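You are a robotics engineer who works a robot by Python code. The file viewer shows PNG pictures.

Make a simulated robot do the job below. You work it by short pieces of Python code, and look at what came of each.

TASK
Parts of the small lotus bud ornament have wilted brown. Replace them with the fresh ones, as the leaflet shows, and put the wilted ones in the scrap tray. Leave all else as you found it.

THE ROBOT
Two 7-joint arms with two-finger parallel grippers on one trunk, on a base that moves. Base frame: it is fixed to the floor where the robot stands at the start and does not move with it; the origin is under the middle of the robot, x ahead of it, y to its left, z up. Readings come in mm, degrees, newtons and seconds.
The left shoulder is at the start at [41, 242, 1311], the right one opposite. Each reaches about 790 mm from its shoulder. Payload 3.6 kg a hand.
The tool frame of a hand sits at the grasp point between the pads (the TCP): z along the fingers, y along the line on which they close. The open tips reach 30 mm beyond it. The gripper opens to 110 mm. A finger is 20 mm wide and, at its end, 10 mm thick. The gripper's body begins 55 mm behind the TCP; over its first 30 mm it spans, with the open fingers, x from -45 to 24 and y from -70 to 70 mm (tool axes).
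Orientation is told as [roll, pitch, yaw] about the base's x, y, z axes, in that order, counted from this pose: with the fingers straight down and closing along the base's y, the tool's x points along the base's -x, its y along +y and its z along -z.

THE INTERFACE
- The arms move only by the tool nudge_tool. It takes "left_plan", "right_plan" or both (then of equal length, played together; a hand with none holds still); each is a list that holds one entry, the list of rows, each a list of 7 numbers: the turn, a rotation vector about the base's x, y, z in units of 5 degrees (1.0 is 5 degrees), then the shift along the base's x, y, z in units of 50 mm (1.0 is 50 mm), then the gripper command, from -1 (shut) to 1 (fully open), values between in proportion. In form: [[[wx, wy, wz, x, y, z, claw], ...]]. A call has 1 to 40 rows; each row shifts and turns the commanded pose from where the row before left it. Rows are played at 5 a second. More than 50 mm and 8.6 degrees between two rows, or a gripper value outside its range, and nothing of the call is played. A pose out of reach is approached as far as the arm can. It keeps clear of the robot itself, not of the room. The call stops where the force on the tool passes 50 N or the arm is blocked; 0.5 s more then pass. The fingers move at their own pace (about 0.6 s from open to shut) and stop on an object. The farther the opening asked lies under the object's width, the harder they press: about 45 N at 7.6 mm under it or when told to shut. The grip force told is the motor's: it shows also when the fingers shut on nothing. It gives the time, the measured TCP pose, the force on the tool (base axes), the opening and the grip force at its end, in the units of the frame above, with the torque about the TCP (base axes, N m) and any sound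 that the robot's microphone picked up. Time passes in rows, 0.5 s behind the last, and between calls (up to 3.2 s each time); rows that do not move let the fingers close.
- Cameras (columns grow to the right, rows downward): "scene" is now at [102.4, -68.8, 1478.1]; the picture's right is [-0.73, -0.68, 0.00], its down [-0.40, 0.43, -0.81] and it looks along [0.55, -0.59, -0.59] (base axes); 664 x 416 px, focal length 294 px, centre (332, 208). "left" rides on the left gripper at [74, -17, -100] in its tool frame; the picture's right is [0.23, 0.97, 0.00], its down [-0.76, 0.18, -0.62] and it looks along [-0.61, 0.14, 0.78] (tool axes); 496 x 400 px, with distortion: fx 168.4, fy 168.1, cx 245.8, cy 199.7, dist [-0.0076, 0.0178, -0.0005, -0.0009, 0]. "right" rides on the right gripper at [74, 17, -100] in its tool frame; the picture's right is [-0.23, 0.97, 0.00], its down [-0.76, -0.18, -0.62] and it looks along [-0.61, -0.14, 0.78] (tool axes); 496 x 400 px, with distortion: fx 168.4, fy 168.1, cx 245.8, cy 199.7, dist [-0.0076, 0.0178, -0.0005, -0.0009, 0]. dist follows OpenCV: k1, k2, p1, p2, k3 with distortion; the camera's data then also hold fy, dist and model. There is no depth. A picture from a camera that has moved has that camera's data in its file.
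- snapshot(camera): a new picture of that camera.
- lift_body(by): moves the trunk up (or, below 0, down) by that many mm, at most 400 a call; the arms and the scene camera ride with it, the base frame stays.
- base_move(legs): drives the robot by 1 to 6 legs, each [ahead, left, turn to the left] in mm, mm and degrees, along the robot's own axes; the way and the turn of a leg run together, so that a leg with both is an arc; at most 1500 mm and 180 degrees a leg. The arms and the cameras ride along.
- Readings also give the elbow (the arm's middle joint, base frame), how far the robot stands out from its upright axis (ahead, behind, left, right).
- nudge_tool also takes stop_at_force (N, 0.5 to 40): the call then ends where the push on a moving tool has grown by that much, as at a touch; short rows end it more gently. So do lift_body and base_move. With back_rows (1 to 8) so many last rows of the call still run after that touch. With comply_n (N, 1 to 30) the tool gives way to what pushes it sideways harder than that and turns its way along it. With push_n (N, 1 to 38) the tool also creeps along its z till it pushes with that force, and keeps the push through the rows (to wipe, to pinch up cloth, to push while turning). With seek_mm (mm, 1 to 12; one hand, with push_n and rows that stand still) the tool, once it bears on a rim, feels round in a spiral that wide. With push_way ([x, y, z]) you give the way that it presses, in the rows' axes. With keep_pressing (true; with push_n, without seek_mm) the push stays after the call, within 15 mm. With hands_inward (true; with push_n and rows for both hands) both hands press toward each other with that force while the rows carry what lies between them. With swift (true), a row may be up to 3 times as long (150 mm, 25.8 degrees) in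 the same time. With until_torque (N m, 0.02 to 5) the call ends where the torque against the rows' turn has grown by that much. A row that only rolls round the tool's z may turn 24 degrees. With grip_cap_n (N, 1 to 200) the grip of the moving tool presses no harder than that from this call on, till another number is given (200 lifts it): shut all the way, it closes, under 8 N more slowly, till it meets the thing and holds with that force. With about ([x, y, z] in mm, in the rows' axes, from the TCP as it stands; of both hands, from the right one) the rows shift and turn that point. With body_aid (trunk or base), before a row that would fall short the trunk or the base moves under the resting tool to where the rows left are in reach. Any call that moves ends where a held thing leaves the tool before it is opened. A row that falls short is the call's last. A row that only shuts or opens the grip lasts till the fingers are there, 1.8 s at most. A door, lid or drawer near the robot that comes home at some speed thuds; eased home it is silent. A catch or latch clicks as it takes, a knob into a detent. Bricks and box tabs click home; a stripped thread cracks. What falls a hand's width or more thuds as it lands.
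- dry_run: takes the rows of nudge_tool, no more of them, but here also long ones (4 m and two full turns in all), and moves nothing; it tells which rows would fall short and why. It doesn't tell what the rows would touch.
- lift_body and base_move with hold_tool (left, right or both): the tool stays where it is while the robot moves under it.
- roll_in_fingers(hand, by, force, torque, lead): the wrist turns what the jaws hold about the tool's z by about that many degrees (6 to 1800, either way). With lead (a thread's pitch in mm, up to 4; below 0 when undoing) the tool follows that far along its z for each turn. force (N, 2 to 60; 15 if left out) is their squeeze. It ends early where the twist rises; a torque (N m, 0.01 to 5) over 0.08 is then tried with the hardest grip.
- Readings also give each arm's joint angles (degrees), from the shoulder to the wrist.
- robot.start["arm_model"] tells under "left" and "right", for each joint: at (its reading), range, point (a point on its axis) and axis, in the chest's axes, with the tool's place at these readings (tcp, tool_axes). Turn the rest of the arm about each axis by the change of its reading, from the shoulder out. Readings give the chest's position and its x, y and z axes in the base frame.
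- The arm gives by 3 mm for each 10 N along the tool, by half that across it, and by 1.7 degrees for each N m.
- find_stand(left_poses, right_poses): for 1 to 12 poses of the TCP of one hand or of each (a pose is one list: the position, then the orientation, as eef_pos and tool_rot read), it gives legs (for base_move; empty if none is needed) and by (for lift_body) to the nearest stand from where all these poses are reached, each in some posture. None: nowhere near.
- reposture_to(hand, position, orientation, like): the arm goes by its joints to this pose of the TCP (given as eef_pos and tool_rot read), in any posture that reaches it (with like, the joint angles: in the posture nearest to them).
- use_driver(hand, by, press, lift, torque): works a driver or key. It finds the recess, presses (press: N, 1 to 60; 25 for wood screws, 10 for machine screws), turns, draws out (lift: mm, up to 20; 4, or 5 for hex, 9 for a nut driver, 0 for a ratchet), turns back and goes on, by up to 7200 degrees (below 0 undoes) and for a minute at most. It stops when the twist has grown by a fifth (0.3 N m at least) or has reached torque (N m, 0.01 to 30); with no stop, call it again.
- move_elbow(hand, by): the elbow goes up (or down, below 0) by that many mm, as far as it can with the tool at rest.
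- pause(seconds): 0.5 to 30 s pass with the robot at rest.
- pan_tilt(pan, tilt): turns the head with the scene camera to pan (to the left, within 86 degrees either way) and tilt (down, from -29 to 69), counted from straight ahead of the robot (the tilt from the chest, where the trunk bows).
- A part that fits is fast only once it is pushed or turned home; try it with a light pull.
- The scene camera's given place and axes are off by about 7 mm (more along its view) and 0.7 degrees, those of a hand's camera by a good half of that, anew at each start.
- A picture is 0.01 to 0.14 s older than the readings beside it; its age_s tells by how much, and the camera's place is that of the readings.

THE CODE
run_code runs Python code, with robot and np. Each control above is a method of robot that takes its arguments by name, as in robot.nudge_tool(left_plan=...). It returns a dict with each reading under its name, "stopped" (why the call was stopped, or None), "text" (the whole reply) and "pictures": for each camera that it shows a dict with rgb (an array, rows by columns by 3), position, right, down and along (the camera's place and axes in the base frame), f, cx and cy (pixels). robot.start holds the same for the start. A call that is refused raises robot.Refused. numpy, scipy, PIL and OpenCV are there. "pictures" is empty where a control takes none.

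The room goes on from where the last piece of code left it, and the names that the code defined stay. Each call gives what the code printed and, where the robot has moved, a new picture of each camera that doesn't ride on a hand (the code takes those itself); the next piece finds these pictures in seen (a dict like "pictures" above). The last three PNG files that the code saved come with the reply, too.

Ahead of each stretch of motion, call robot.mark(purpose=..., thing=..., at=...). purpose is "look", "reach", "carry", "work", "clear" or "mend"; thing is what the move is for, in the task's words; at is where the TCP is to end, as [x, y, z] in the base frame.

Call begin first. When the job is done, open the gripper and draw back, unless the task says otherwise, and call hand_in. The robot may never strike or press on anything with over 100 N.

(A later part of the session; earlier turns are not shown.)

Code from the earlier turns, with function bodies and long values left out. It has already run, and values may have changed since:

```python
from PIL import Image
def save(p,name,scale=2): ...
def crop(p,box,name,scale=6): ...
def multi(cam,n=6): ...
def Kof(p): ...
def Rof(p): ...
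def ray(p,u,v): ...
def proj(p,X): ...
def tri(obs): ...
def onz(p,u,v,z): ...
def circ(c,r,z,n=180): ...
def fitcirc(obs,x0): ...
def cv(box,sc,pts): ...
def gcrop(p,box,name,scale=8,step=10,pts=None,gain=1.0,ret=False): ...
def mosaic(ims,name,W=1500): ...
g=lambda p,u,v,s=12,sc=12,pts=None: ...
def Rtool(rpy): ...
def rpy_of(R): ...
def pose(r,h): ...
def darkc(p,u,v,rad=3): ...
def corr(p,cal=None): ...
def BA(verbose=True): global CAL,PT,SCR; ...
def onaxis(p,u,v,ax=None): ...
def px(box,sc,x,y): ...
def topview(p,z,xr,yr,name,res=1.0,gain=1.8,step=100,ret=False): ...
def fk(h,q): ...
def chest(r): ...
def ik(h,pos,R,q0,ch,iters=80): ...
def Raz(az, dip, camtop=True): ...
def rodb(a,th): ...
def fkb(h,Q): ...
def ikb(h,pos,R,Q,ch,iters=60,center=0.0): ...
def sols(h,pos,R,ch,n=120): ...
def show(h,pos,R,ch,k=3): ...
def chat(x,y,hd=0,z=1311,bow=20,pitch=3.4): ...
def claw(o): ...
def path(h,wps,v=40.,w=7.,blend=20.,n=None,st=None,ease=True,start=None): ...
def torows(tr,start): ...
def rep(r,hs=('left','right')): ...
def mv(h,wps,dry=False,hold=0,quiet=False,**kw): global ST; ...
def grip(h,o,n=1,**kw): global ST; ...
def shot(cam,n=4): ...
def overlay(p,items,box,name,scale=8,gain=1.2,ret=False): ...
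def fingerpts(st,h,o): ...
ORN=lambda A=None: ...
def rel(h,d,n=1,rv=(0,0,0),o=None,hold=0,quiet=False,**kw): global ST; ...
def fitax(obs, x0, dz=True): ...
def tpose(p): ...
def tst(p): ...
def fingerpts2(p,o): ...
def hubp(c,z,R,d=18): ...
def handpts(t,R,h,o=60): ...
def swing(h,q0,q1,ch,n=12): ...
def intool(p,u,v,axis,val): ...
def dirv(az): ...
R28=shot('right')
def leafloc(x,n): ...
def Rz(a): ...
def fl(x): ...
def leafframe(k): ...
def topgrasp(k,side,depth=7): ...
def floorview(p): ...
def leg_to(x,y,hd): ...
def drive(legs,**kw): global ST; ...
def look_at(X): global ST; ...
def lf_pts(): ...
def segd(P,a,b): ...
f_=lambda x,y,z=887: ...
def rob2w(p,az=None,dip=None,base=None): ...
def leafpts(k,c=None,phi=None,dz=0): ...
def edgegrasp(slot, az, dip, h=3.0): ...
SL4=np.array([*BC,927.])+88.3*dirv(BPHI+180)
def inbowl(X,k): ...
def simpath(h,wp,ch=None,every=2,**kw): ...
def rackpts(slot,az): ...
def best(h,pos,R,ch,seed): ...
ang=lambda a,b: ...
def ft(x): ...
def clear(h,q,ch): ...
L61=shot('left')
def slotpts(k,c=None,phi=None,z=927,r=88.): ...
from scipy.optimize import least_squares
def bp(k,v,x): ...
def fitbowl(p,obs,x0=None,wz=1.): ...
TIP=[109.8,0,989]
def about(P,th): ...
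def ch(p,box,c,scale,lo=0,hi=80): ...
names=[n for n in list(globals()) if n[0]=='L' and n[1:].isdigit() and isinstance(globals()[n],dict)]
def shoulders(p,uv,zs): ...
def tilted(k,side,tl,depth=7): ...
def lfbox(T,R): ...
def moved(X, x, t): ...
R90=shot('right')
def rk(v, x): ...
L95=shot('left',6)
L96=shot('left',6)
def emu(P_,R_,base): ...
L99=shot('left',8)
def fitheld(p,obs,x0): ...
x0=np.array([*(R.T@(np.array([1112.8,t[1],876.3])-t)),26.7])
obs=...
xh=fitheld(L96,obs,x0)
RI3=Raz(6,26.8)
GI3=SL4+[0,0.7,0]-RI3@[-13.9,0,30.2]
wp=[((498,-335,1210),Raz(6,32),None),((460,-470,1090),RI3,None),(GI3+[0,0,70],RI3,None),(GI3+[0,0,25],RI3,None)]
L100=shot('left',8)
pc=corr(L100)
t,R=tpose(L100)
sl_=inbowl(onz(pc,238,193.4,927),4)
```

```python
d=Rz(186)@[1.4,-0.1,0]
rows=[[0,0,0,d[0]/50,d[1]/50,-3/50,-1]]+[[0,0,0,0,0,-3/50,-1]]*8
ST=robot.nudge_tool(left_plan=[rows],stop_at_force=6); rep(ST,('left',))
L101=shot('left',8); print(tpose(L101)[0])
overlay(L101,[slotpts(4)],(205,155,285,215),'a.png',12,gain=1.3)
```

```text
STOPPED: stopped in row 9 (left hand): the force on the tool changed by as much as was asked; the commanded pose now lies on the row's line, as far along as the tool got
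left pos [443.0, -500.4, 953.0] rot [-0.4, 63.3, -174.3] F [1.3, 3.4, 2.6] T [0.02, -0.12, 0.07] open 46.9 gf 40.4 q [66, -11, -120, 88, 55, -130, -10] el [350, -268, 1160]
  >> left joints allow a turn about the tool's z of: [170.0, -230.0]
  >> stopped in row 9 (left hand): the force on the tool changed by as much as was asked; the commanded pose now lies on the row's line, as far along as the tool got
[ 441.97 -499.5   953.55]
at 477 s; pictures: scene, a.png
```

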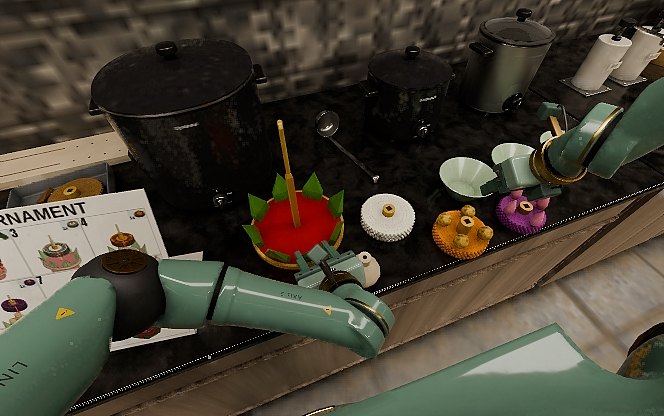

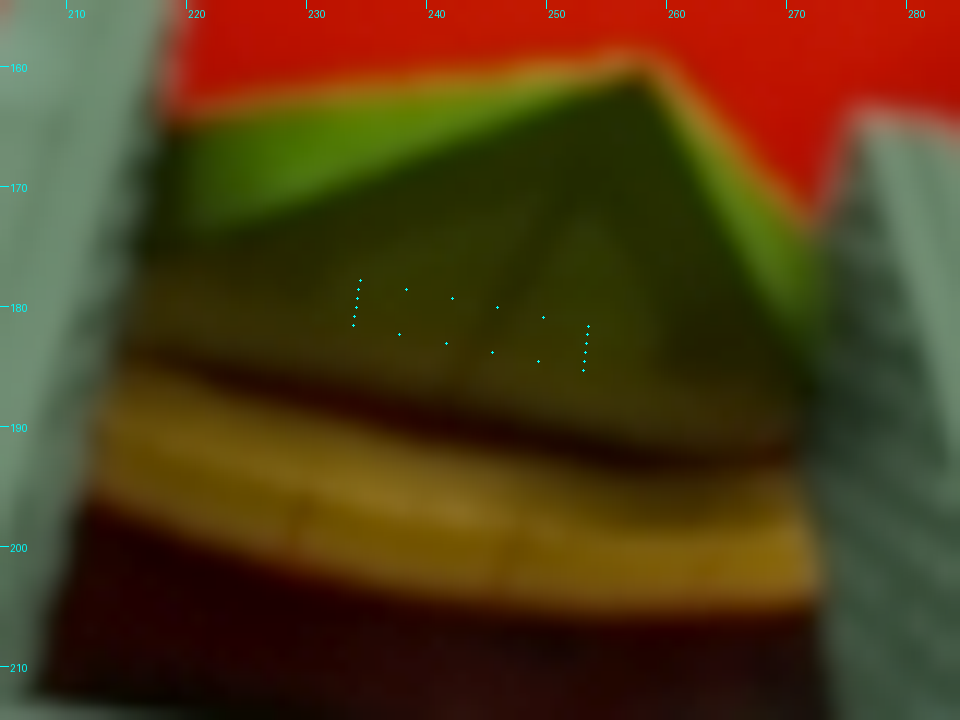

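```python
robot.mark(purpose='work',thing='fresh leaf in the front slot',at=pose(ST,'left')[0].tolist())
rows=[[0,0,0,0.2/50,0.5/50,-1/50,-1]]+[[0,0,0,0,0,-1/50,-1]]*3
ST=robot.nudge_tool(left_plan=[rows],stop_at_force=9); rep(ST,('left',))
PL,RL=np.array([492,-285,1195.]),Raz(-55,12)
wpL=[((436,-500,1010),RI3,54),((455,-440,1110),Raz(-10,24),54),(PL,RL,54)]
simpath('left',wpL); mv('left',wpL,dry=True)
# white tier's hole
gcrop(L61,(325,178,372,216),'a.png',20,5)
gcrop(R90,(172,120,206,150),'b.png',28,5)
```

```text
STOPPED: stopped in row 4 (left hand): the force on the tool changed by as much as was asked; the commanded pose now lies on the row's line, as far along as the tool got
left pos [443.0, -500.3, 953.0] rot [0.0, 63.3, -174.0] F [3.4, 0.4, 1.7] T [0.08, -0.11, 0.0] open 46.9 gf 39.3 q [66, -11, -120, 88, 55, -130, -10] el [354, -266, 1162]
  >> left joints allow a turn about the tool's z of: [170.0, -230.0]
  >> stopped in row 4 (left hand): the force on the tool changed by as much as was asked; the commanded pose now lies on the row's line, as far along as the tool got
[ 441. -500.  972.] [67, -10, -117, 92, 57, -134, -9] [0.] {'lf': [205, 205, 255, 209], 'rod': [256, 200, 149, 88], 'el': [356, -262, 1164]}
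[ 442. -481. 1042.] [73, -3, -111, 108, 62, -142, -10] [0.] {'lf': [202, 202, 239, 192], 'rod': [260, 199, 147, 83], 'el': [379, -224, 1195]}
[ 454. -442. 1103.] [87, 9, -113, 125, 56, -128, -21] [0.] {'lf': [230, 230, 206, 160], 'rod': [275, 197, 144, 72], 'el': [401, -163, 1267]}
[ 465. -398. 1133.] [100, 22, -122, 136, 34, -102, -33] [0.] {'lf': [288, 266, 169, 124], 'rod': [296, 214, 157, 83], 'el': [391, -87, 1330]}
[ 476. -354. 1157.] [112, 37, -135, 139, 6, -71, -41] [0.] {'lf': [357, 254, 136, 91], 'rod': [329, 245, 185, 111], 'el': [347, -10, 1376]}
[ 486. -309. 1182.] [120, 54, -142, 135, -27, -37, -41] [0.] {'lf': [415, 238, 114, 72], 'rod': [370, 284, 226, 149], 'el': [282, 58, 1382]}
[ 492. -285. 1195.] [115, 65, -133, 130, -54, -16, -32] [0.] {'lf': [430, 226, 111, 73], 'rod': [395, 308, 253, 172], 'el': [243, 91, 1351]}
13 rows: every row is in reach
at 478 s; pictures: scene, a.png, b.png
```

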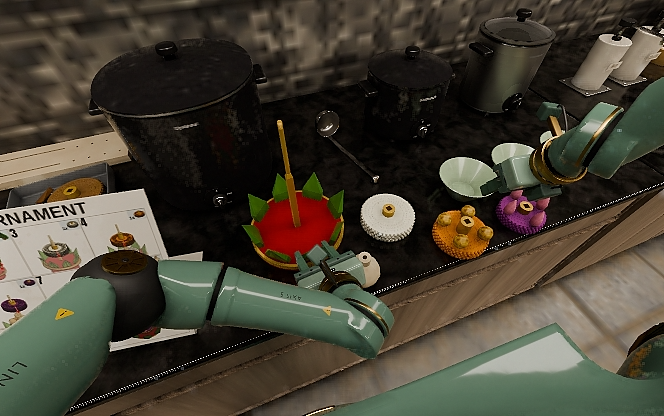

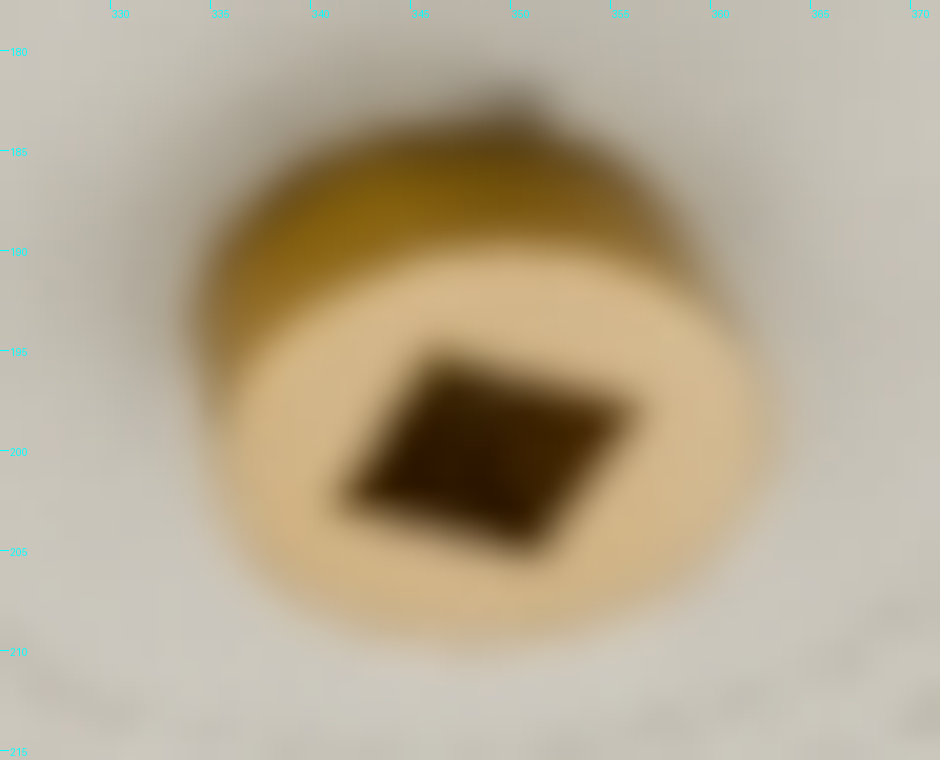

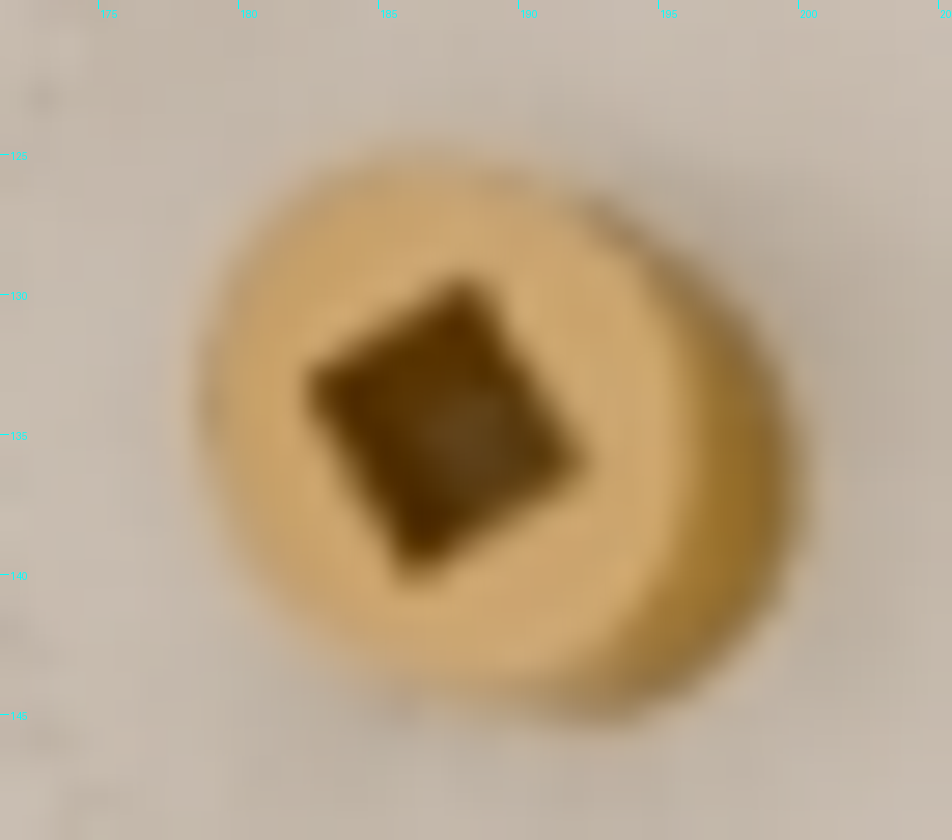

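```python
def square(p,uv,z):
    P_=np.array([onz(corr(p),u,v,z) for u,v in uv]); c=P_.mean(0); d=P_-c
    a=np.degrees(np.angle(np.sum(((d[:,0]+1j*d[:,1])/np.hypot(d[:,0],d[:,1]))**4)))/4+45
    print('centre',c.round(1),'half diag',np.hypot(d[:,0],d[:,1]).round(1),'faces at',round(a%90,1)); return c,a%90
square(L61,[(346,194.5),(357,197.7),(351.5,205.8),(340.8,202.8)],899.4)
square(R90,[(188.3,129),(192.8,136.1),(186.2,140.8),(182.1,133)],899.4)
robot.mark(purpose='clear',thing='fresh leaf in the front slot',at=PL.tolist())
grip('left',54,grip_cap_n=200)
PL,RL=np.array([492,-280,1205.]),Raz(-45,18)
wpL=[((436,-500,1010),RI3,54),((455,-440,1110),Raz(-8,25),54),(PL,RL,54)]
r=mv('left',wpL,dry=True); assert 'every row is in reach' in r['text']
mv('left',wpL)
S102=shot('scene'); L102=shot('left'); gcrop(S102,(230,150,430,310),'a.png',6,20,gain=1.3); gcrop(L102,(0,0,496,400),'b.png',2,50)
```

```text
centre [ 543.1 -715.   899.4] half diag [9.2 9.1 9.2 9.2] faces at 11.2
centre [ 541.7 -713.9  899.4] half diag [9.1 9.4 9.8 9.1] faces at 12.0
left pos [441.3, -500.6, 951.8] rot [0.3, 63.2, -173.7] F [0.1, 0.0, 1.0] T [0.02, 0.0, 0.01] open 53.6 gf 0.0 q [66, -11, -120, 88, 55, -130, -9] el [354, -266, 1162]
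  >> left joints allow a turn about the tool's z of: [170.0, -230.0]
12 rows: every row is in reach
left pos [491.4, -278.5, 1206.2] rot [-1.1, 71.7, 134.1] F [0.7, -1.0, -0.9] T [0.01, -0.01, 0.01] open 53.6 gf 0.0 q [118, 65, -128, 136, 6, -26, -80] el [240, 91, 1358]
  >> left joints allow a turn about the tool's z of: [120.0, -330.0]
   err [-0.6  1.5  1.2] [ 0.5 -0.   0.1]
at 482 s; pictures: scene, a.png, b.png
```

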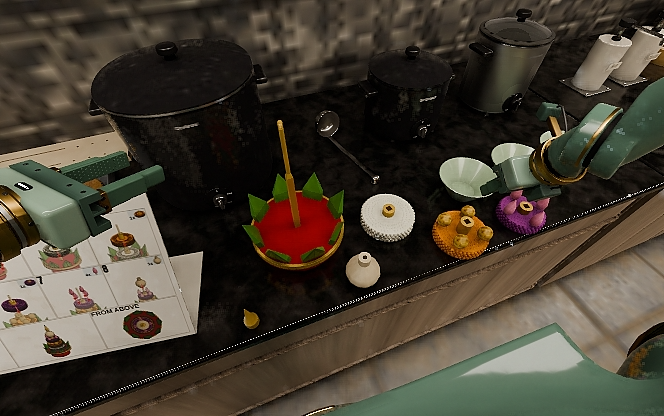

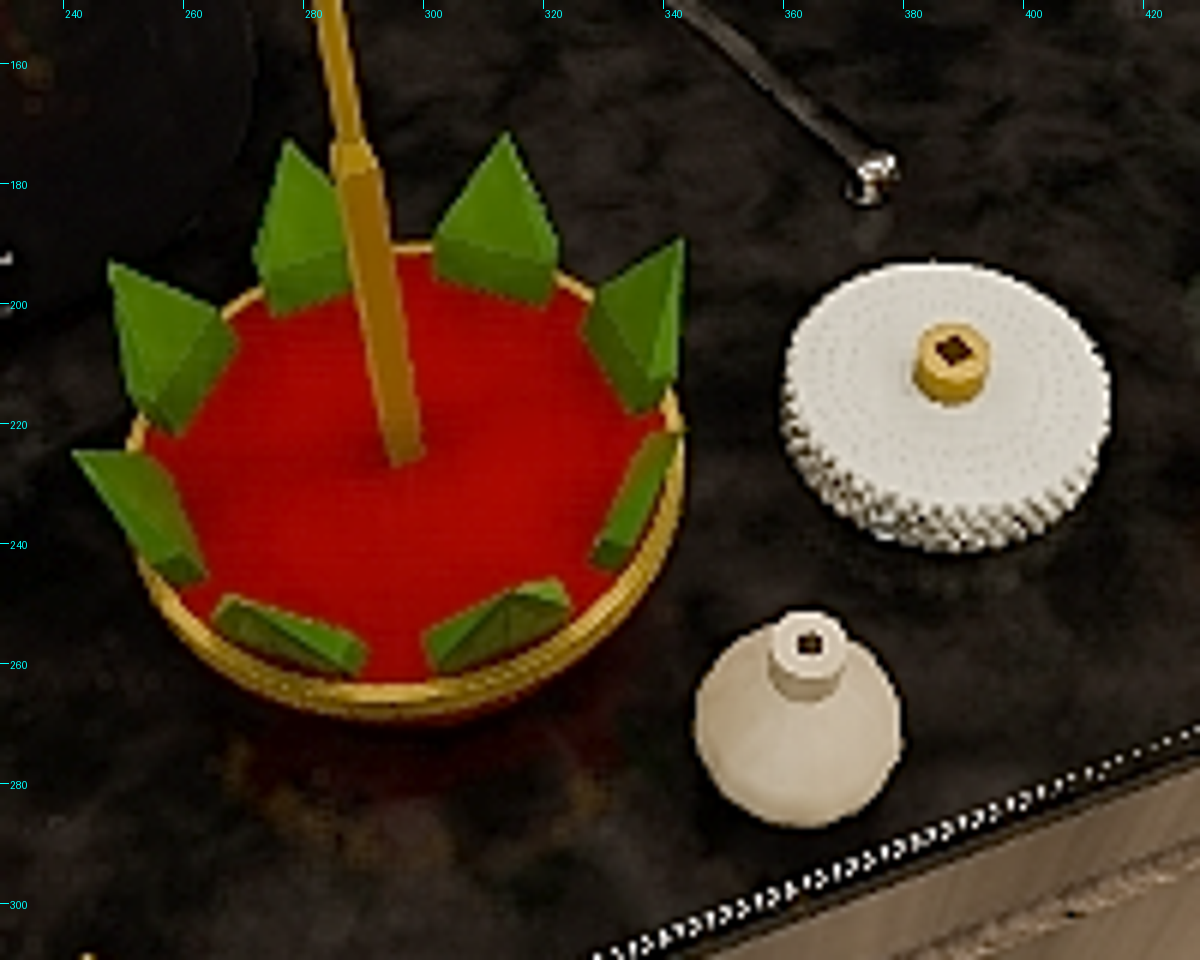

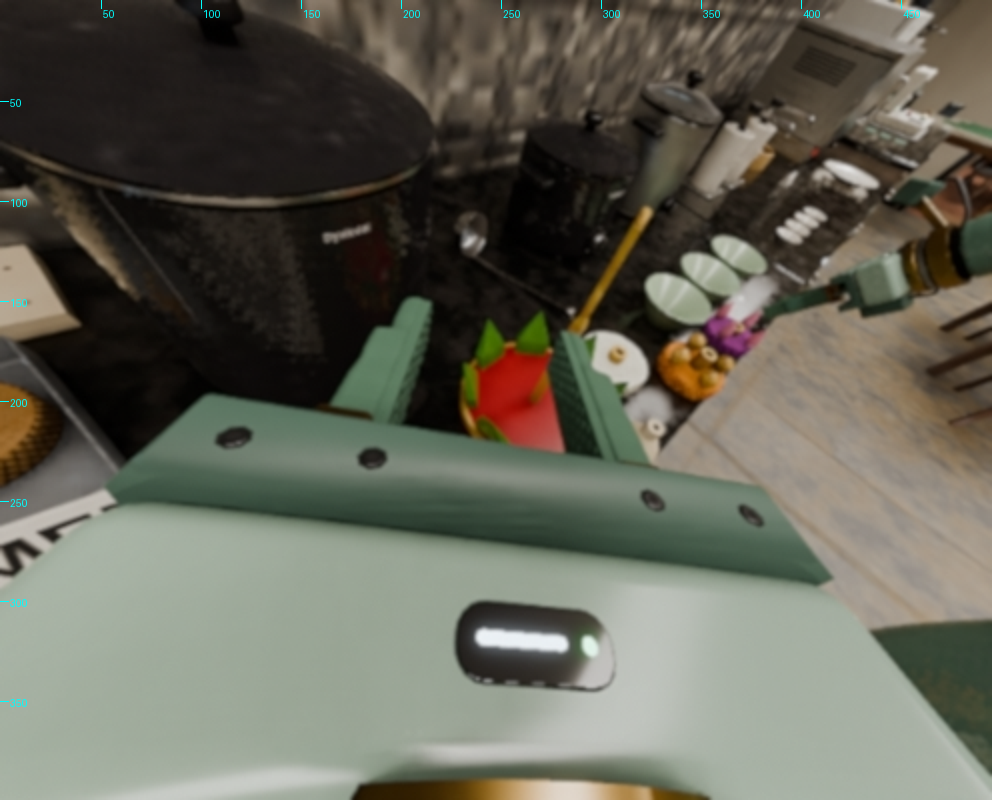

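```python
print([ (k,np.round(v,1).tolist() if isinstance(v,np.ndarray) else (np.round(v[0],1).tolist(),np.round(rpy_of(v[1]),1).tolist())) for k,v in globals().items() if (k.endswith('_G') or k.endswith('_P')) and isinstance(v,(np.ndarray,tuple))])
Rn=[n for n in list(globals()) if n[0]=='R' and n[1:].isdigit() and isinstance(globals()[n],dict)]
for n in Rn[:24]:
    p=globals()[n]
    try: print(n,tpose(p)[0].round(1),p['st']['right_eef_pos'],p['st']['right_tool_rot'],p['st']['right_opening'],np.round(p['st']['right_joint angles']).astype(int).tolist())
    except Exception as e: print(n,'-')
for n in names[:30]:
    p=globals()[n]
    try:
        t=tpose(p)[0]
        if 500<t[0]<560 and t[2]<1060 and abs(t[1]+490)<30: print(n,t.round(1),p['st']['left_tool_rot'],p['st']['left_opening'])
    except Exception as e: pass
```

```text
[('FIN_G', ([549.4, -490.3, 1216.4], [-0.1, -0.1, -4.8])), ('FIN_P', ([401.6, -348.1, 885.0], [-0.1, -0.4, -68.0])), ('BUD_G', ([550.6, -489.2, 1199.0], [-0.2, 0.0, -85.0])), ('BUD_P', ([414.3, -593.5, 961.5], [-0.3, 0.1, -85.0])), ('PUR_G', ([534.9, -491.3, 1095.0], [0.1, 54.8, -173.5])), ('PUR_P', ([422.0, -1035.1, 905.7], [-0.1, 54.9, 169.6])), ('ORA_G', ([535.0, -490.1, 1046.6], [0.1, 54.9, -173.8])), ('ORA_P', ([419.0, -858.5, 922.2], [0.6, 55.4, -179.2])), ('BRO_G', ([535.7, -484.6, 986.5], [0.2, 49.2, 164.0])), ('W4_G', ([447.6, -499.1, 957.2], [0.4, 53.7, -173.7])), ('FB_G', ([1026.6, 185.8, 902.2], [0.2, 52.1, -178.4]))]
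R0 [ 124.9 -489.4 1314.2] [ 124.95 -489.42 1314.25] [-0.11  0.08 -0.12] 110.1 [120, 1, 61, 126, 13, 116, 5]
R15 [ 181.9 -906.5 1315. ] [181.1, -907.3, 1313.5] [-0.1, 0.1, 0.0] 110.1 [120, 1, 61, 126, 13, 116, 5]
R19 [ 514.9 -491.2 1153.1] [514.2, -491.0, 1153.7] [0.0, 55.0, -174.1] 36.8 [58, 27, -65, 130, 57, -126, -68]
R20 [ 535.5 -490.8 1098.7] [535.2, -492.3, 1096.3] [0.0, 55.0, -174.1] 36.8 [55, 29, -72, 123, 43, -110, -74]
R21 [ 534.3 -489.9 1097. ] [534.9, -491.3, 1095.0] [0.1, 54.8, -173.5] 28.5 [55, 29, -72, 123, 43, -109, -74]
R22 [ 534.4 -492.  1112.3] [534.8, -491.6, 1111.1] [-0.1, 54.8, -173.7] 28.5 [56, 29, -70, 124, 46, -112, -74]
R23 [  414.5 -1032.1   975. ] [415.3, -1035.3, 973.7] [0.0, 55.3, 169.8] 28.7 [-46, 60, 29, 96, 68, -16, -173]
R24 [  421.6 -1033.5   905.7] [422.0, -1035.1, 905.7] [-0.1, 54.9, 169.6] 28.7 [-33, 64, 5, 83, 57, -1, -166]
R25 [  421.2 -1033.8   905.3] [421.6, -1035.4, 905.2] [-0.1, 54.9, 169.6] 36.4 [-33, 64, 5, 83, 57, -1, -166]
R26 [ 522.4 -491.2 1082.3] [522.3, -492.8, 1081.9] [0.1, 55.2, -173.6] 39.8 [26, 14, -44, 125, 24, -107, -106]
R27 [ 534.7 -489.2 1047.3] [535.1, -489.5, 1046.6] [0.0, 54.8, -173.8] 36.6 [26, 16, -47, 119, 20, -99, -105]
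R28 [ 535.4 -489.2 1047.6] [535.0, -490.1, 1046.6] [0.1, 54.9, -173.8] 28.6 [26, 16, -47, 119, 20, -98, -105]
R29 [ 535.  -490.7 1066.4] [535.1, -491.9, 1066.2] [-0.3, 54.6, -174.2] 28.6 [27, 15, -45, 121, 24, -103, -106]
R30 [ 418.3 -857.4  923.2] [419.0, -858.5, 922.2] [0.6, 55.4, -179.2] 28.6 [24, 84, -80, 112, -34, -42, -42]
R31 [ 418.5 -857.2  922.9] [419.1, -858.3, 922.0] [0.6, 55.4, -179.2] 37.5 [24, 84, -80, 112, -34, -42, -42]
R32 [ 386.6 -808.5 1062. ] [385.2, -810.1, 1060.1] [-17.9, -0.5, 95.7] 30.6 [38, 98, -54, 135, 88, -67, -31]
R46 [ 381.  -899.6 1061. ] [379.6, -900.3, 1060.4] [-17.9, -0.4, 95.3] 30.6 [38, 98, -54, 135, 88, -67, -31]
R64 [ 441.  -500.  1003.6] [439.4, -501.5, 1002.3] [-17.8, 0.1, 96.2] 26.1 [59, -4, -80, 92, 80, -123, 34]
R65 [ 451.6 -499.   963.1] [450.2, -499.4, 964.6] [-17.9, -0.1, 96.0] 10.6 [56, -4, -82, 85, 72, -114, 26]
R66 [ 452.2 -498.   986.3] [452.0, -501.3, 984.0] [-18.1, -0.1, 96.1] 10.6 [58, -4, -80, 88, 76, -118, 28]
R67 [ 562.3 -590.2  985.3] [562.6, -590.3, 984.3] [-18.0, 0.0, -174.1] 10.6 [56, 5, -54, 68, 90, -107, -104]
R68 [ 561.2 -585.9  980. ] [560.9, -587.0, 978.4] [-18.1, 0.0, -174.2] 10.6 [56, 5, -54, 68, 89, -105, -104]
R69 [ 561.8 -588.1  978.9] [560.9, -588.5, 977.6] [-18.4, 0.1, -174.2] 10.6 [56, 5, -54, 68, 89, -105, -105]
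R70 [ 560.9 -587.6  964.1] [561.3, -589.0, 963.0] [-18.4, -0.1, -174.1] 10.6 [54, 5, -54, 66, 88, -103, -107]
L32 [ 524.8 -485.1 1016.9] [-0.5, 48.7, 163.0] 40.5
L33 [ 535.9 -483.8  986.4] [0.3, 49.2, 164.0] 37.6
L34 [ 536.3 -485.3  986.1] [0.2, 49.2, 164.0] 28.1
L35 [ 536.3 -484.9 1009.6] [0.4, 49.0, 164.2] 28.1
at 482 s; pictures: none, as the robot has not moved
```

```python
WH=np.array([542.2,-714.5,899.4]); ROD=np.array([550.7,-489.4,0])
RWp=Raz(0,41); GW=WH-15.5*dirv(0)+[0,0,10]; RWr=Raz(-5.6,41); GWr=ROD-15.5*dirv(-5.6)+[0,0,985.5]; print(GW,GWr)
PREW=GW+[-18,0,42]
wpa=[((470,-760,1010),RWp,42),(PREW,RWp,42)]
full=wpa+[(GW,RWp,40),(GW+[0,0,120],RWp,40),((525,-620,1250),RWr,40),(GWr+[0,0,290],RWr,40),(GWr,RWr,40)]
mv('right',full,dry=True,v=49,blend=8)
ch_=chest(ST)
for P_,R_,_ in full[1:]: show('right',P_,R_,ch_,3)
simpath('right',full,every=3,v=49,blend=8)
```

```text
[ 526.7 -714.5  909.4] [ 535.27 -487.89  985.5 ]
24 rows: right hand would fall short: row 5, 6, 7, 17, 18, 19, 20, 21, 22, 23, 24 (row 5: joint 1, 2 at its end (1 is at the shoulder); short by 5.0 mm and 0.0 degrees; another posture of the arm reaches the last pose; with body_aid the robot looks for a place from which the rows are in reach)
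right [ 509. -714.  951.] m28 [11, 49, -35, 116, 23, -64, -108] el[137, -890, 1102] | m28 [49, 62, -86, 116, 18, -62, -76] el[210, -927, 1196] | m2 [5, -21, 26, 116, 29, -78, 167] el[124, -566, 1017]
right [ 527. -714.  909.] m38 [14, 46, -41, 106, 17, -56, -108] el[151, -877, 1092] | m5 [6, -18, 26, 106, 27, -67, 163] el[129, -579, 1014] | m4 [64, 56, -108, 106, 160, 57, 88] el[255, -907, 1208]
right [ 527. -714. 1029.] m21 [17, 50, -30, 123, 39, -78, -110] el[161, -895, 1115] | m21 [57, 66, -80, 123, 35, -68, -84] el[212, -937, 1224] | m6 [8, -2, 11, 123, 158, 94, -40] el[142, -658, 1004]
right [ 525 -620 1250] m14 [127, 46, -115, 130, -148, 89, 69] el[287, -873, 1434] | m14 [94, 49, -77, 130, 88, -116, -61] el[312, -882, 1321] | m11 [62, 33, -39, 130, 148, 153, -7] el[328, -822, 1189]
right [ 535. -488. 1276.] m28 [110, 23, -91, 116, 96, -116, -46] el[372, -763, 1399] | m26 [130, 19, -112, 116, -138, 91, 78] el[335, -744, 1486] | m9 [83, 17, -62, 116, 150, 155, 9] el[390, -732, 1270]
right [ 535. -488.  986.] m39 [36, 17, -63, 105, 24, -105, -79] el[265, -729, 1063] | m31 [27, 10, -51, 105, 133, 101, 25] el[227, -699, 1034]
[ 455. -787. 1022.] [-49, 117, 7, 130, 17, -51, -51] [0.] {'lf': [654, 575, 538, 471], 'rod': [370, 338, 258, 254], 'el': [217, -941, 1377]}
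[ 515. -715.  936.] [-66, 147, 14, 114, 9, -67, -9] [110.] {'lf': [641, 492, 476, 405], 'rod': [281, 250, 178, 173], 'el': [344, -830, 1380]}
[ 527. -714. 1024.] [-59, 147, 12, 122, 15, -58, -20] [0.] {'lf': [647, 489, 460, 390], 'rod': [280, 245, 167, 162], 'el': [335, -830, 1409]}
[ 526. -661. 1155.] [-39, 147, 24, 132, 49, -58, -39] [0.] {'lf': [654, 463, 405, 346], 'rod': [249, 197, 116, 111], 'el': [287, -825, 1492]}
[ 528. -581. 1257.] [-40, 147, 52, 127, 85, -77, -53] [6.] {'lf': [654, 448, 358, 304], 'rod': [263, 184, 111, 68], 'el': [287, -816, 1501]}
[ 535. -488. 1228.] [-66, 147, 78, 119, 89, -107, -41] [96.] {'lf': [639, 403, 331, 264], 'rod': [228, 149, 77, 56], 'el': [348, -812, 1405]}
[ 535. -488. 1086.] [-66, 147, 58, 120, 68, -97, -26] [179.] {'lf': [638, 371, 346, 264], 'rod': [168, 114, 36, 32], 'el': [349, -815, 1395]}
[ 535. -488.  985.] [-66, 147, 47, 118, 56, -97, -12] [279.] {'lf': [638, 377, 373, 291], 'rod': [163, 139, 65, 61], 'el': [349, -818, 1391]}
at 482 s; pictures: scene
```

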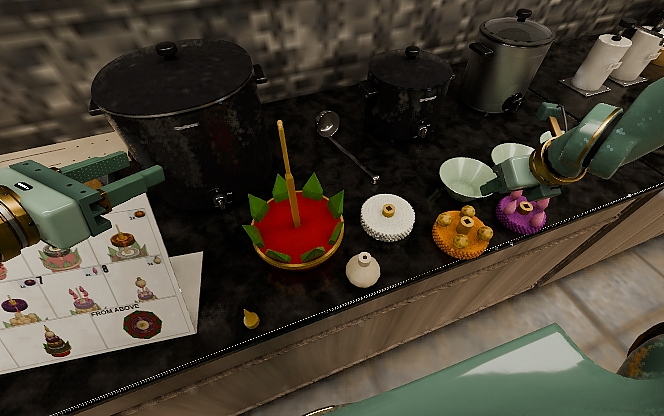

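```python
q0=np.array(ST['right_joint angles']); c_,C_=ch_
def swingcheck(h,q0,q1):
    Q=np.linspace(q0,q1,21); t,R,pts,_=fkb(h,Q); T=t@C_.T+c_
    H=np.array([handpts(T[i],C_@R[i],h) for i in range(len(Q))])
    return dict(minz=T[:,2].min().round(),hminz=H[...,2].min().round(),x=(T[:,0].min().round(),T[:,0].max().round()),y=(T[:,1].min().round(),T[:,1].max().round()),rod=np.array([clear(h,q,ch_)['rod'] for q in Q]).min(0).tolist())
for PM in ([500,-715,1000],[495,-730,1040],[480,-770,1050],[460,-820,1060]):
    for seed in ([17,50,-35,123,35,-75,-105],[45,65,-70,123,35,-68,-88]):
        q1,e,_=ikb('right',PM,RWp,np.array([seed],float),ch_,60)
        print(PM,q1[0].round().astype(int).tolist(),e.round(),swingcheck('right',q0,q1[0]))
```

```text
[500, -715, 1000] [13, 54, -34, 124, 31, -72, -105] [0.] {'minz': np.float64(995.0), 'hminz': np.float64(967.0), 'x': (np.float64(411.0), np.float64(500.0)), 'y': (np.float64(-878.0), np.float64(-715.0)), 'rod': [297, 258, 178, 173]}
[500, -715, 1000] [42, 66, -70, 124, 27, -68, -84] [0.] {'minz': np.float64(990.0), 'hminz': np.float64(960.0), 'x': (np.float64(404.0), np.float64(500.0)), 'y': (np.float64(-912.0), np.float64(-715.0)), 'rod': [297, 258, 178, 173]}
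[495, -730, 1040] [14, 60, -30, 129, 39, -75, -104] [0.] {'minz': np.float64(1030.0), 'hminz': np.float64(1002.0), 'x': (np.float64(411.0), np.float64(495.0)), 'y': (np.float64(-873.0), np.float64(-730.0)), 'rod': [312, 274, 193, 189]}
[495, -730, 1040] [45, 71, -68, 129, 34, -69, -86] [0.] {'minz': np.float64(1025.0), 'hminz': np.float64(995.0), 'x': (np.float64(406.0), np.float64(495.0)), 'y': (np.float64(-906.0), np.float64(-730.0)), 'rod': [312, 274, 193, 189]}
[480, -770, 1050] [7, 72, -25, 131, 39, -65, -102] [0.] {'minz': np.float64(1045.0), 'hminz': np.float64(1017.0), 'x': (np.float64(411.0), np.float64(480.0)), 'y': (np.float64(-867.0), np.float64(-770.0)), 'rod': [353, 316, 236, 231]}
[480, -770, 1050] [44, 81, -68, 131, 33, -60, -89] [0.] {'minz': np.float64(1042.0), 'hminz': np.float64(1012.0), 'x': (np.float64(406.0), np.float64(480.0)), 'y': (np.float64(-906.0), np.float64(-770.0)), 'rod': [353, 316, 236, 231]}
[460, -820, 1060] [-8, 94, -20, 130, 27, -45, -86] [0.] {'minz': np.float64(1055.0), 'hminz': np.float64(1025.0), 'x': (np.float64(411.0), np.float64(460.0)), 'y': (np.float64(-865.0), np.float64(-820.0)), 'rod': [405, 370, 290, 285]}
[460, -820, 1060] [42, 92, -68, 130, 30, -46, -92] [0.] {'minz': np.float64(1058.0), 'hminz': np.float64(1028.0), 'x': (np.float64(405.0), np.float64(460.0)), 'y': (np.float64(-909.0), np.float64(-820.0)), 'rod': [405, 370, 290, 285]}
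at 482 s; pictures: none, as the robot has not moved
```

```python
robot.mark(purpose='reach',thing='fresh white tier',at=GW.tolist())
done=False
for PM in ([498,-720,1015],[495,-730,1040],[480,-770,1050]):
    for seed in ([22,55,-42,123,35,-75,-100],[14,50,-32,123,35,-75,-105]):
        q1,e,_=ikb('right',PM,RWp,np.array([seed],float),ch_,60)
        try:
            ST=robot.reposture_to(hand='right',position=list(map(float,PM)),orientation=list(map(float,rpy_of(RWp))),like=q1[0].tolist()); done=True; break
        except robot.Refused as ex: print('refused',PM,ex)
    if done: break
rep(ST,('right',)); assert done
r=mv('right',full[1:],dry=True,v=49,blend=8); assert 'every row is in reach' in r['text']
mv('right',[(PREW,RWp,42)],v=30)
R103=shot('right',6); print(tpose(R103)[0])
overlay(R103,[circ(WH,14.5),fingerpts2(R103,42)],(195,125,305,225),'a.png',10)
```

```text
right pos [498.5, -720.2, 1016.0] rot [0.0, 48.8, 179.5] F [-0.3, 0.1, 0.1] T [0.01, -0.01, 0.01] open 39.8 gf 0.1 q [20, 61, -42, 126, 33, -73, -98] el [154, -927, 1155]
20 rows: every row is in reach
right pos [508.1, -713.9, 950.2] rot [0.2, 49.2, -179.7] F [-0.4, -0.1, -0.1] T [0.03, -0.02, 0.01] open 41.6 gf 0.0 q [17, 54, -46, 116, 21, -63, -100] el [152, -907, 1124]
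  >> right joints allow a turn about the tool's z of: [180.0, -130.0]
   err [-0.6  0.6 -1.2] [-0.1 -0.2  0.1]
[ 508.54 -712.04  950.44]
Traceback (most recent call last):
  File "code172", line 14, in <module>
    overlay(R103,[circ(WH,14.5),fingerpts2(R103,42)],(195,125,305,225),'a.png',10)
                  ~~~~^^^^^^^^^
TypeError: circ() missing 1 required positional argument: 'z'
at 485 s; pictures: scene
```

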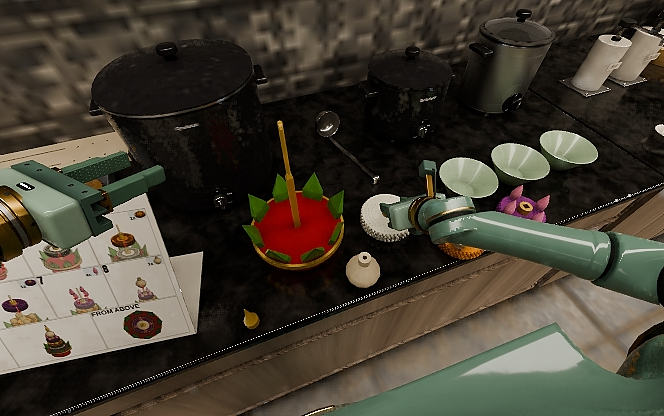

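```python
overlay(R103,[circ(WH[:2],14.5,WH[2]),fingerpts2(R103,42)],(205,130,295,210),'a.png',12)
gcrop(R103,(0,0,496,400),'b.png',2,50)
```

```text
at 485 s; pictures: a.png, b.png
```

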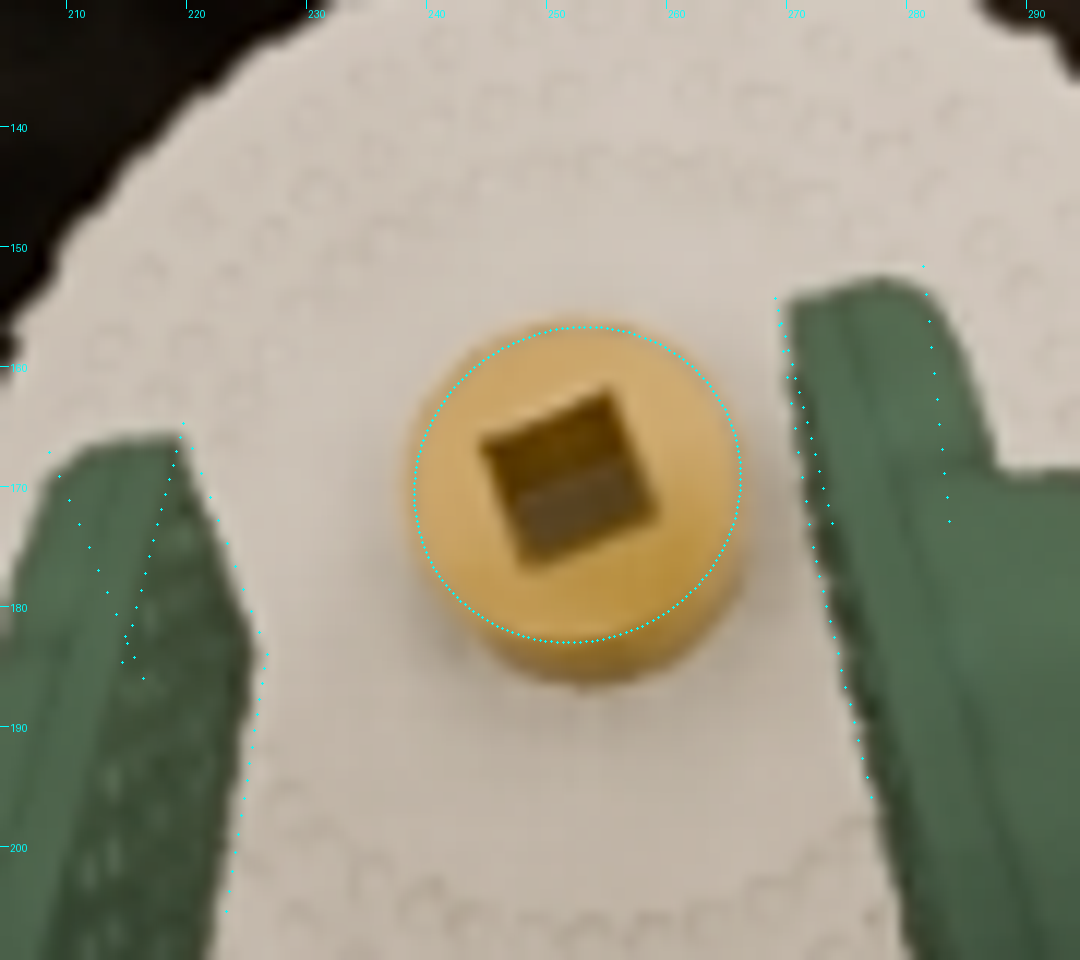

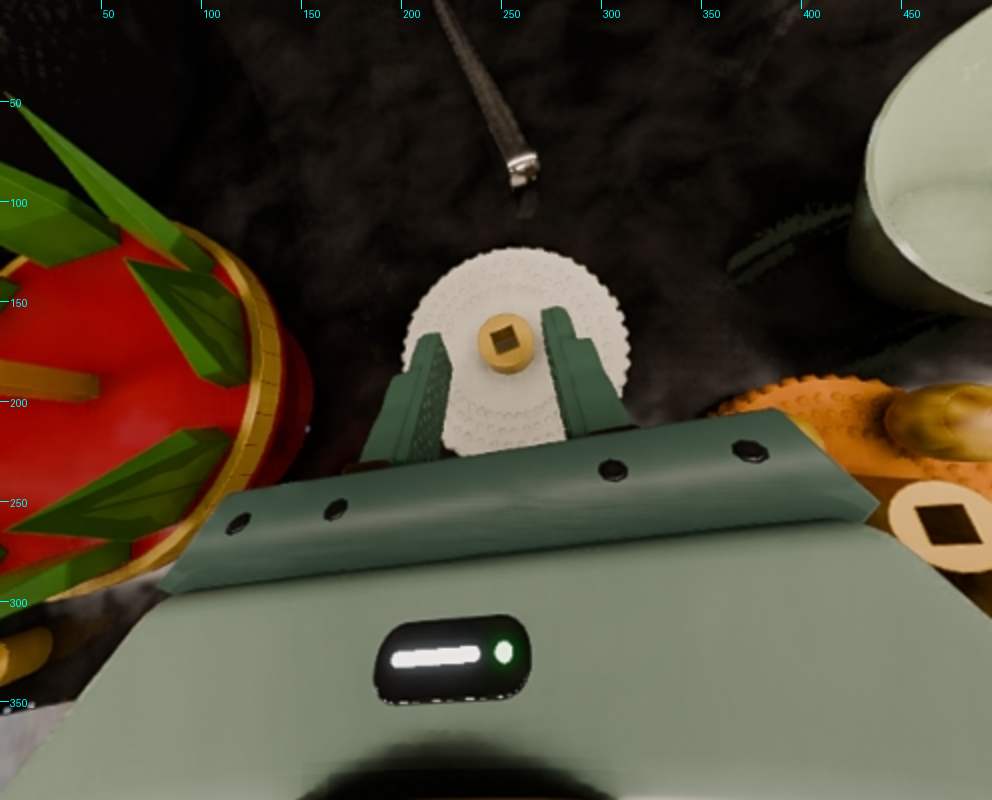

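```python
c103,a103=square(R103,[(255.5,161.5),(259.5,172.8),(248.3,177.3),(244.2,165.9)],899.4)
gcrop(S102,(425,180,560,265),'a.png',9,10,gain=1.3); gcrop(R90,(245,75,490,215),'b.png',5,20,gain=1.2)
```

```text
centre [ 542.8 -713.9  899.4] half diag [9.4 9.1 9.4 9.3] faces at 10.4
at 485 s; pictures: a.png, b.png
```

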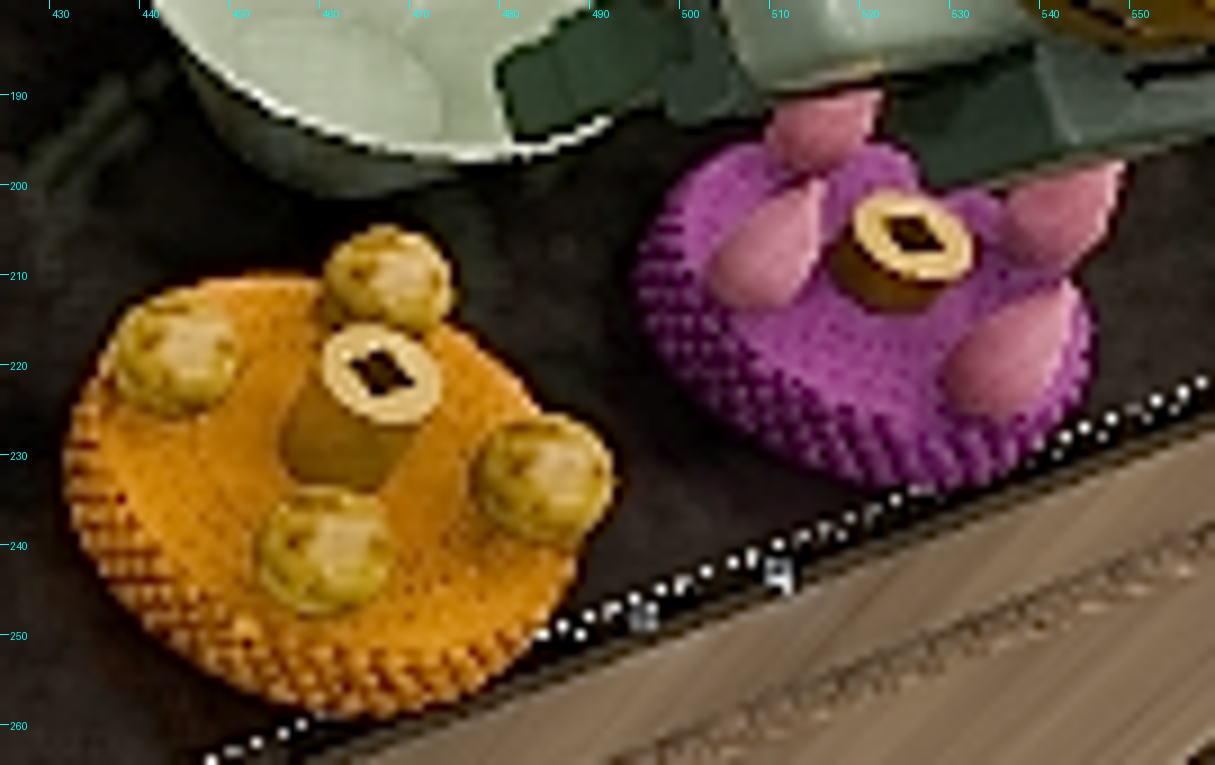

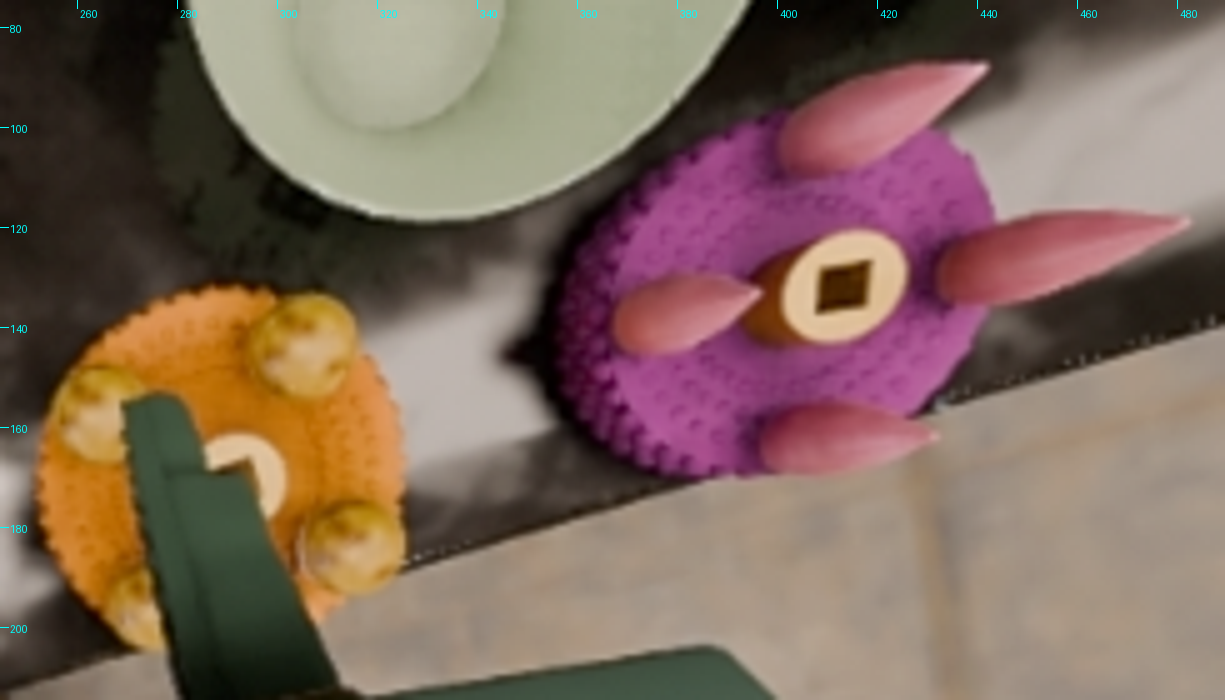

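```python
GW=np.array([542.8,-713.9,909.6])-15.5*dirv(0)
mv('right',[(GW,RWp,40)],v=15,start=tpose(R103),stop_at_force=6)
grip('right',0,grip_cap_n=45)
R104=shot('right',6); WHI_P=pose(ST,'right')
robot.mark(purpose='carry',thing='fresh white tier onto the rod',at=GWr.tolist())
rel('right',[0,0,25],n=2)
R105=shot('right',8); print(tpose(R104)[0],tpose(R105)[0])
ims=[gcrop(p,(215,135,285,205),'',10,10,ret=True,gain=1.1) for p in (R104,R105)]
im=Image.new('RGB',(ims[0].width*2,ims[0].height)); im.paste(ims[0],(0,0)); im.paste(ims[1],(ims[0].width,0)); im.save('a.png')
```

```text
right pos [526.9, -715.3, 909.7] rot [0.1, 49.2, -179.6] F [-0.3, -0.5, -0.5] T [0.02, 0.03, -0.01] open 40.5 gf 0.1 q [19, 50, -48, 105, 16, -55, -102] el [164, -888, 1110]
  >> right joints allow a turn about the tool's z of: [170.0, -140.0]
   err [-0.4 -1.4  0.1] [-0.1 -0.2  0.3]
right pos [527.0, -715.7, 909.8] rot [0.3, 49.2, -179.5] F [0.4, 0.0, 1.8] T [-0.06, -0.02, -0.02] open 27.1 gf 45.0 q [19, 50, -48, 105, 16, -55, -103] el [164, -888, 1110]
  >> right joints allow a turn about the tool's z of: [170.0, -140.0]
right pos [527.0, -715.1, 933.2] rot [0.1, 48.9, -179.6] F [-0.2, -1.2, -2.3] T [-0.06, 0.02, 0.02] open 27.1 gf 44.9 q [20, 52, -46, 110, 21, -60, -104] el [165, -894, 1115]
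  >> right joints allow a turn about the tool's z of: [180.0, -130.0]
[ 526.37 -713.96  910.2 ] [ 527.3  -716.07  935.3 ]
at 489 s; pictures: scene, a.png
```

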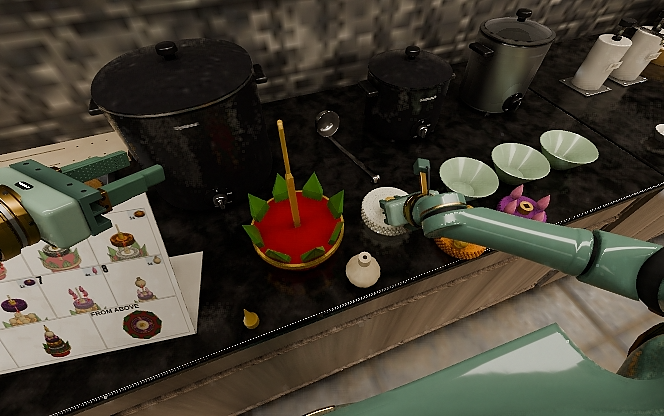

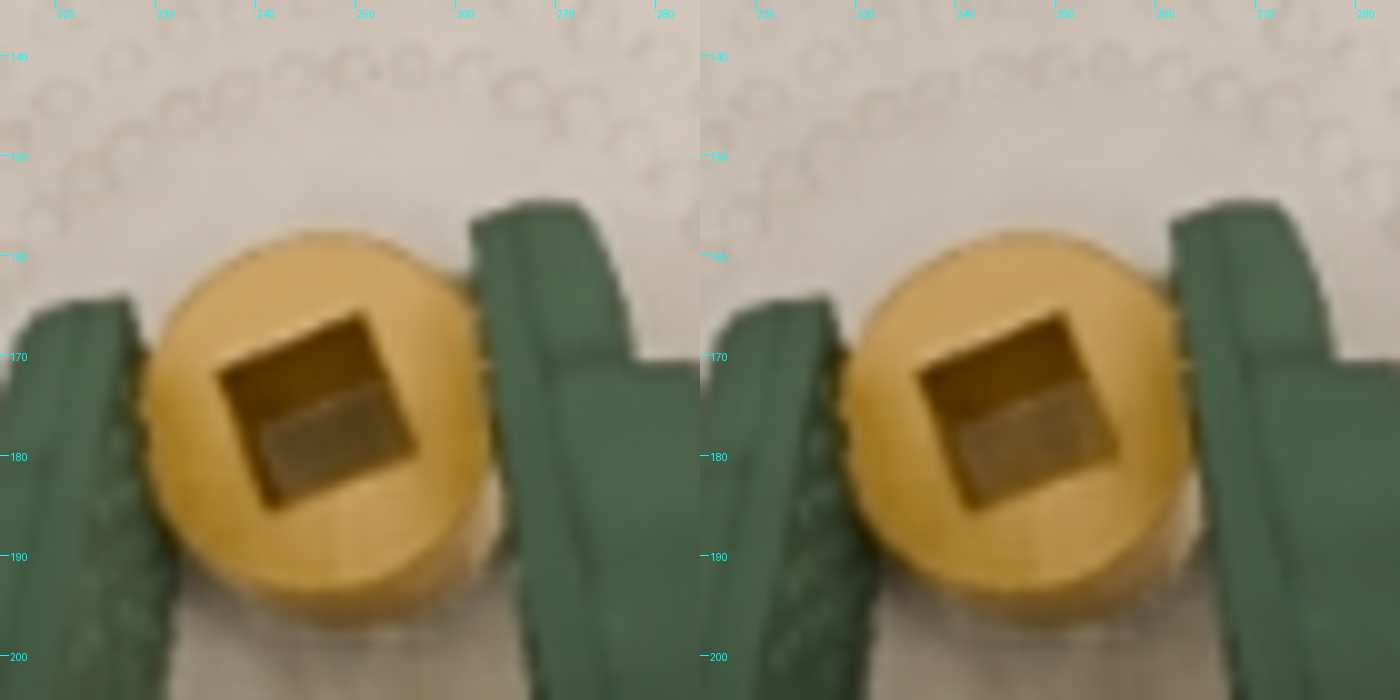

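```python
c104,a104=square(R104,[(250.5,165.3),(256.3,179.8),(241.6,185.8),(236,171.5)],899.4+tpose(R104)[0][2]-909.9)
t,R=tpose(R104); HUBt=R.T@(c104-t); azh=np.degrees(np.arctan2(R[1,2],R[0,2])); print(HUBt,(c104-t).round(1),azh)
p=R28; gcrop(p,(215,125,285,195),'b.png',10,10)
RWr=Rz(6-a104)@R; print(rpy_of(RWr))
RWr=Raz(azh+6-a104,40.9)
GWr=np.array([550.7,-489.2,975.5])-RWr@HUBt; print(GWr)
wp=[((527,-712,1060),RWp,None),((528,-640,1240),RWr,None),((532,-560,1280),RWr,None),([*GWr[:2],1272],RWr,None)]
simpath('right',wp); r=mv('right',wp+[(GWr,RWr,None)],dry=True)
```

```text
centre [ 541.2 -713.8  899.7] half diag [9.2 9.1 9.1 9.2] faces at 12.4
[ 1.75 -0.12 18.13] [ 14.9   0.2 -10.5] 0.23998945141749878
[  0.13  49.27 174.01]
[ 535.92 -487.72  986.04]
[ 527. -714.  991.] [23, 55, -44, 118, 31, -69, -103] [0.] {'lf': [653, 485, 461, 390], 'rod': [280, 245, 167, 162], 'el': [170, -909, 1135]}
[ 527. -708. 1067.] [30, 57, -40, 127, 45, -83, -100] [0.] {'lf': [653, 488, 451, 383], 'rod': [274, 239, 160, 156], 'el': [187, -917, 1157]}
[ 527. -681. 1138.] [41, 51, -39, 131, 60, -105, -91] [0.] {'lf': [653, 475, 424, 364], 'rod': [258, 212, 133, 129], 'el': [230, -897, 1160]}
[ 528. -652. 1209.] [55, 43, -40, 132, 79, -130, -75] [0.] {'lf': [641, 473, 405, 346], 'rod': [263, 201, 121, 121], 'el': [288, -865, 1181]}
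[ 530. -601. 1259.] [71, 35, -49, 128, 96, -148, -55] [0.] {'lf': [612, 458, 373, 318], 'rod': [268, 192, 114, 82], 'el': [342, -825, 1226]}
[ 534. -529. 1276.] [82, 24, -60, 120, 103, -153, -42] [0.] {'lf': [564, 420, 316, 268], 'rod': [253, 176, 118, 54], 'el': [379, -770, 1267]}
[ 536. -488. 1272.] [84, 17, -63, 116, 102, -153, -38] [0.] {'lf': [530, 392, 279, 231], 'rod': [236, 169, 117, 64], 'el': [391, -734, 1273]}
21 rows: every row is in reach
at 489 s; pictures: scene, b.png
```

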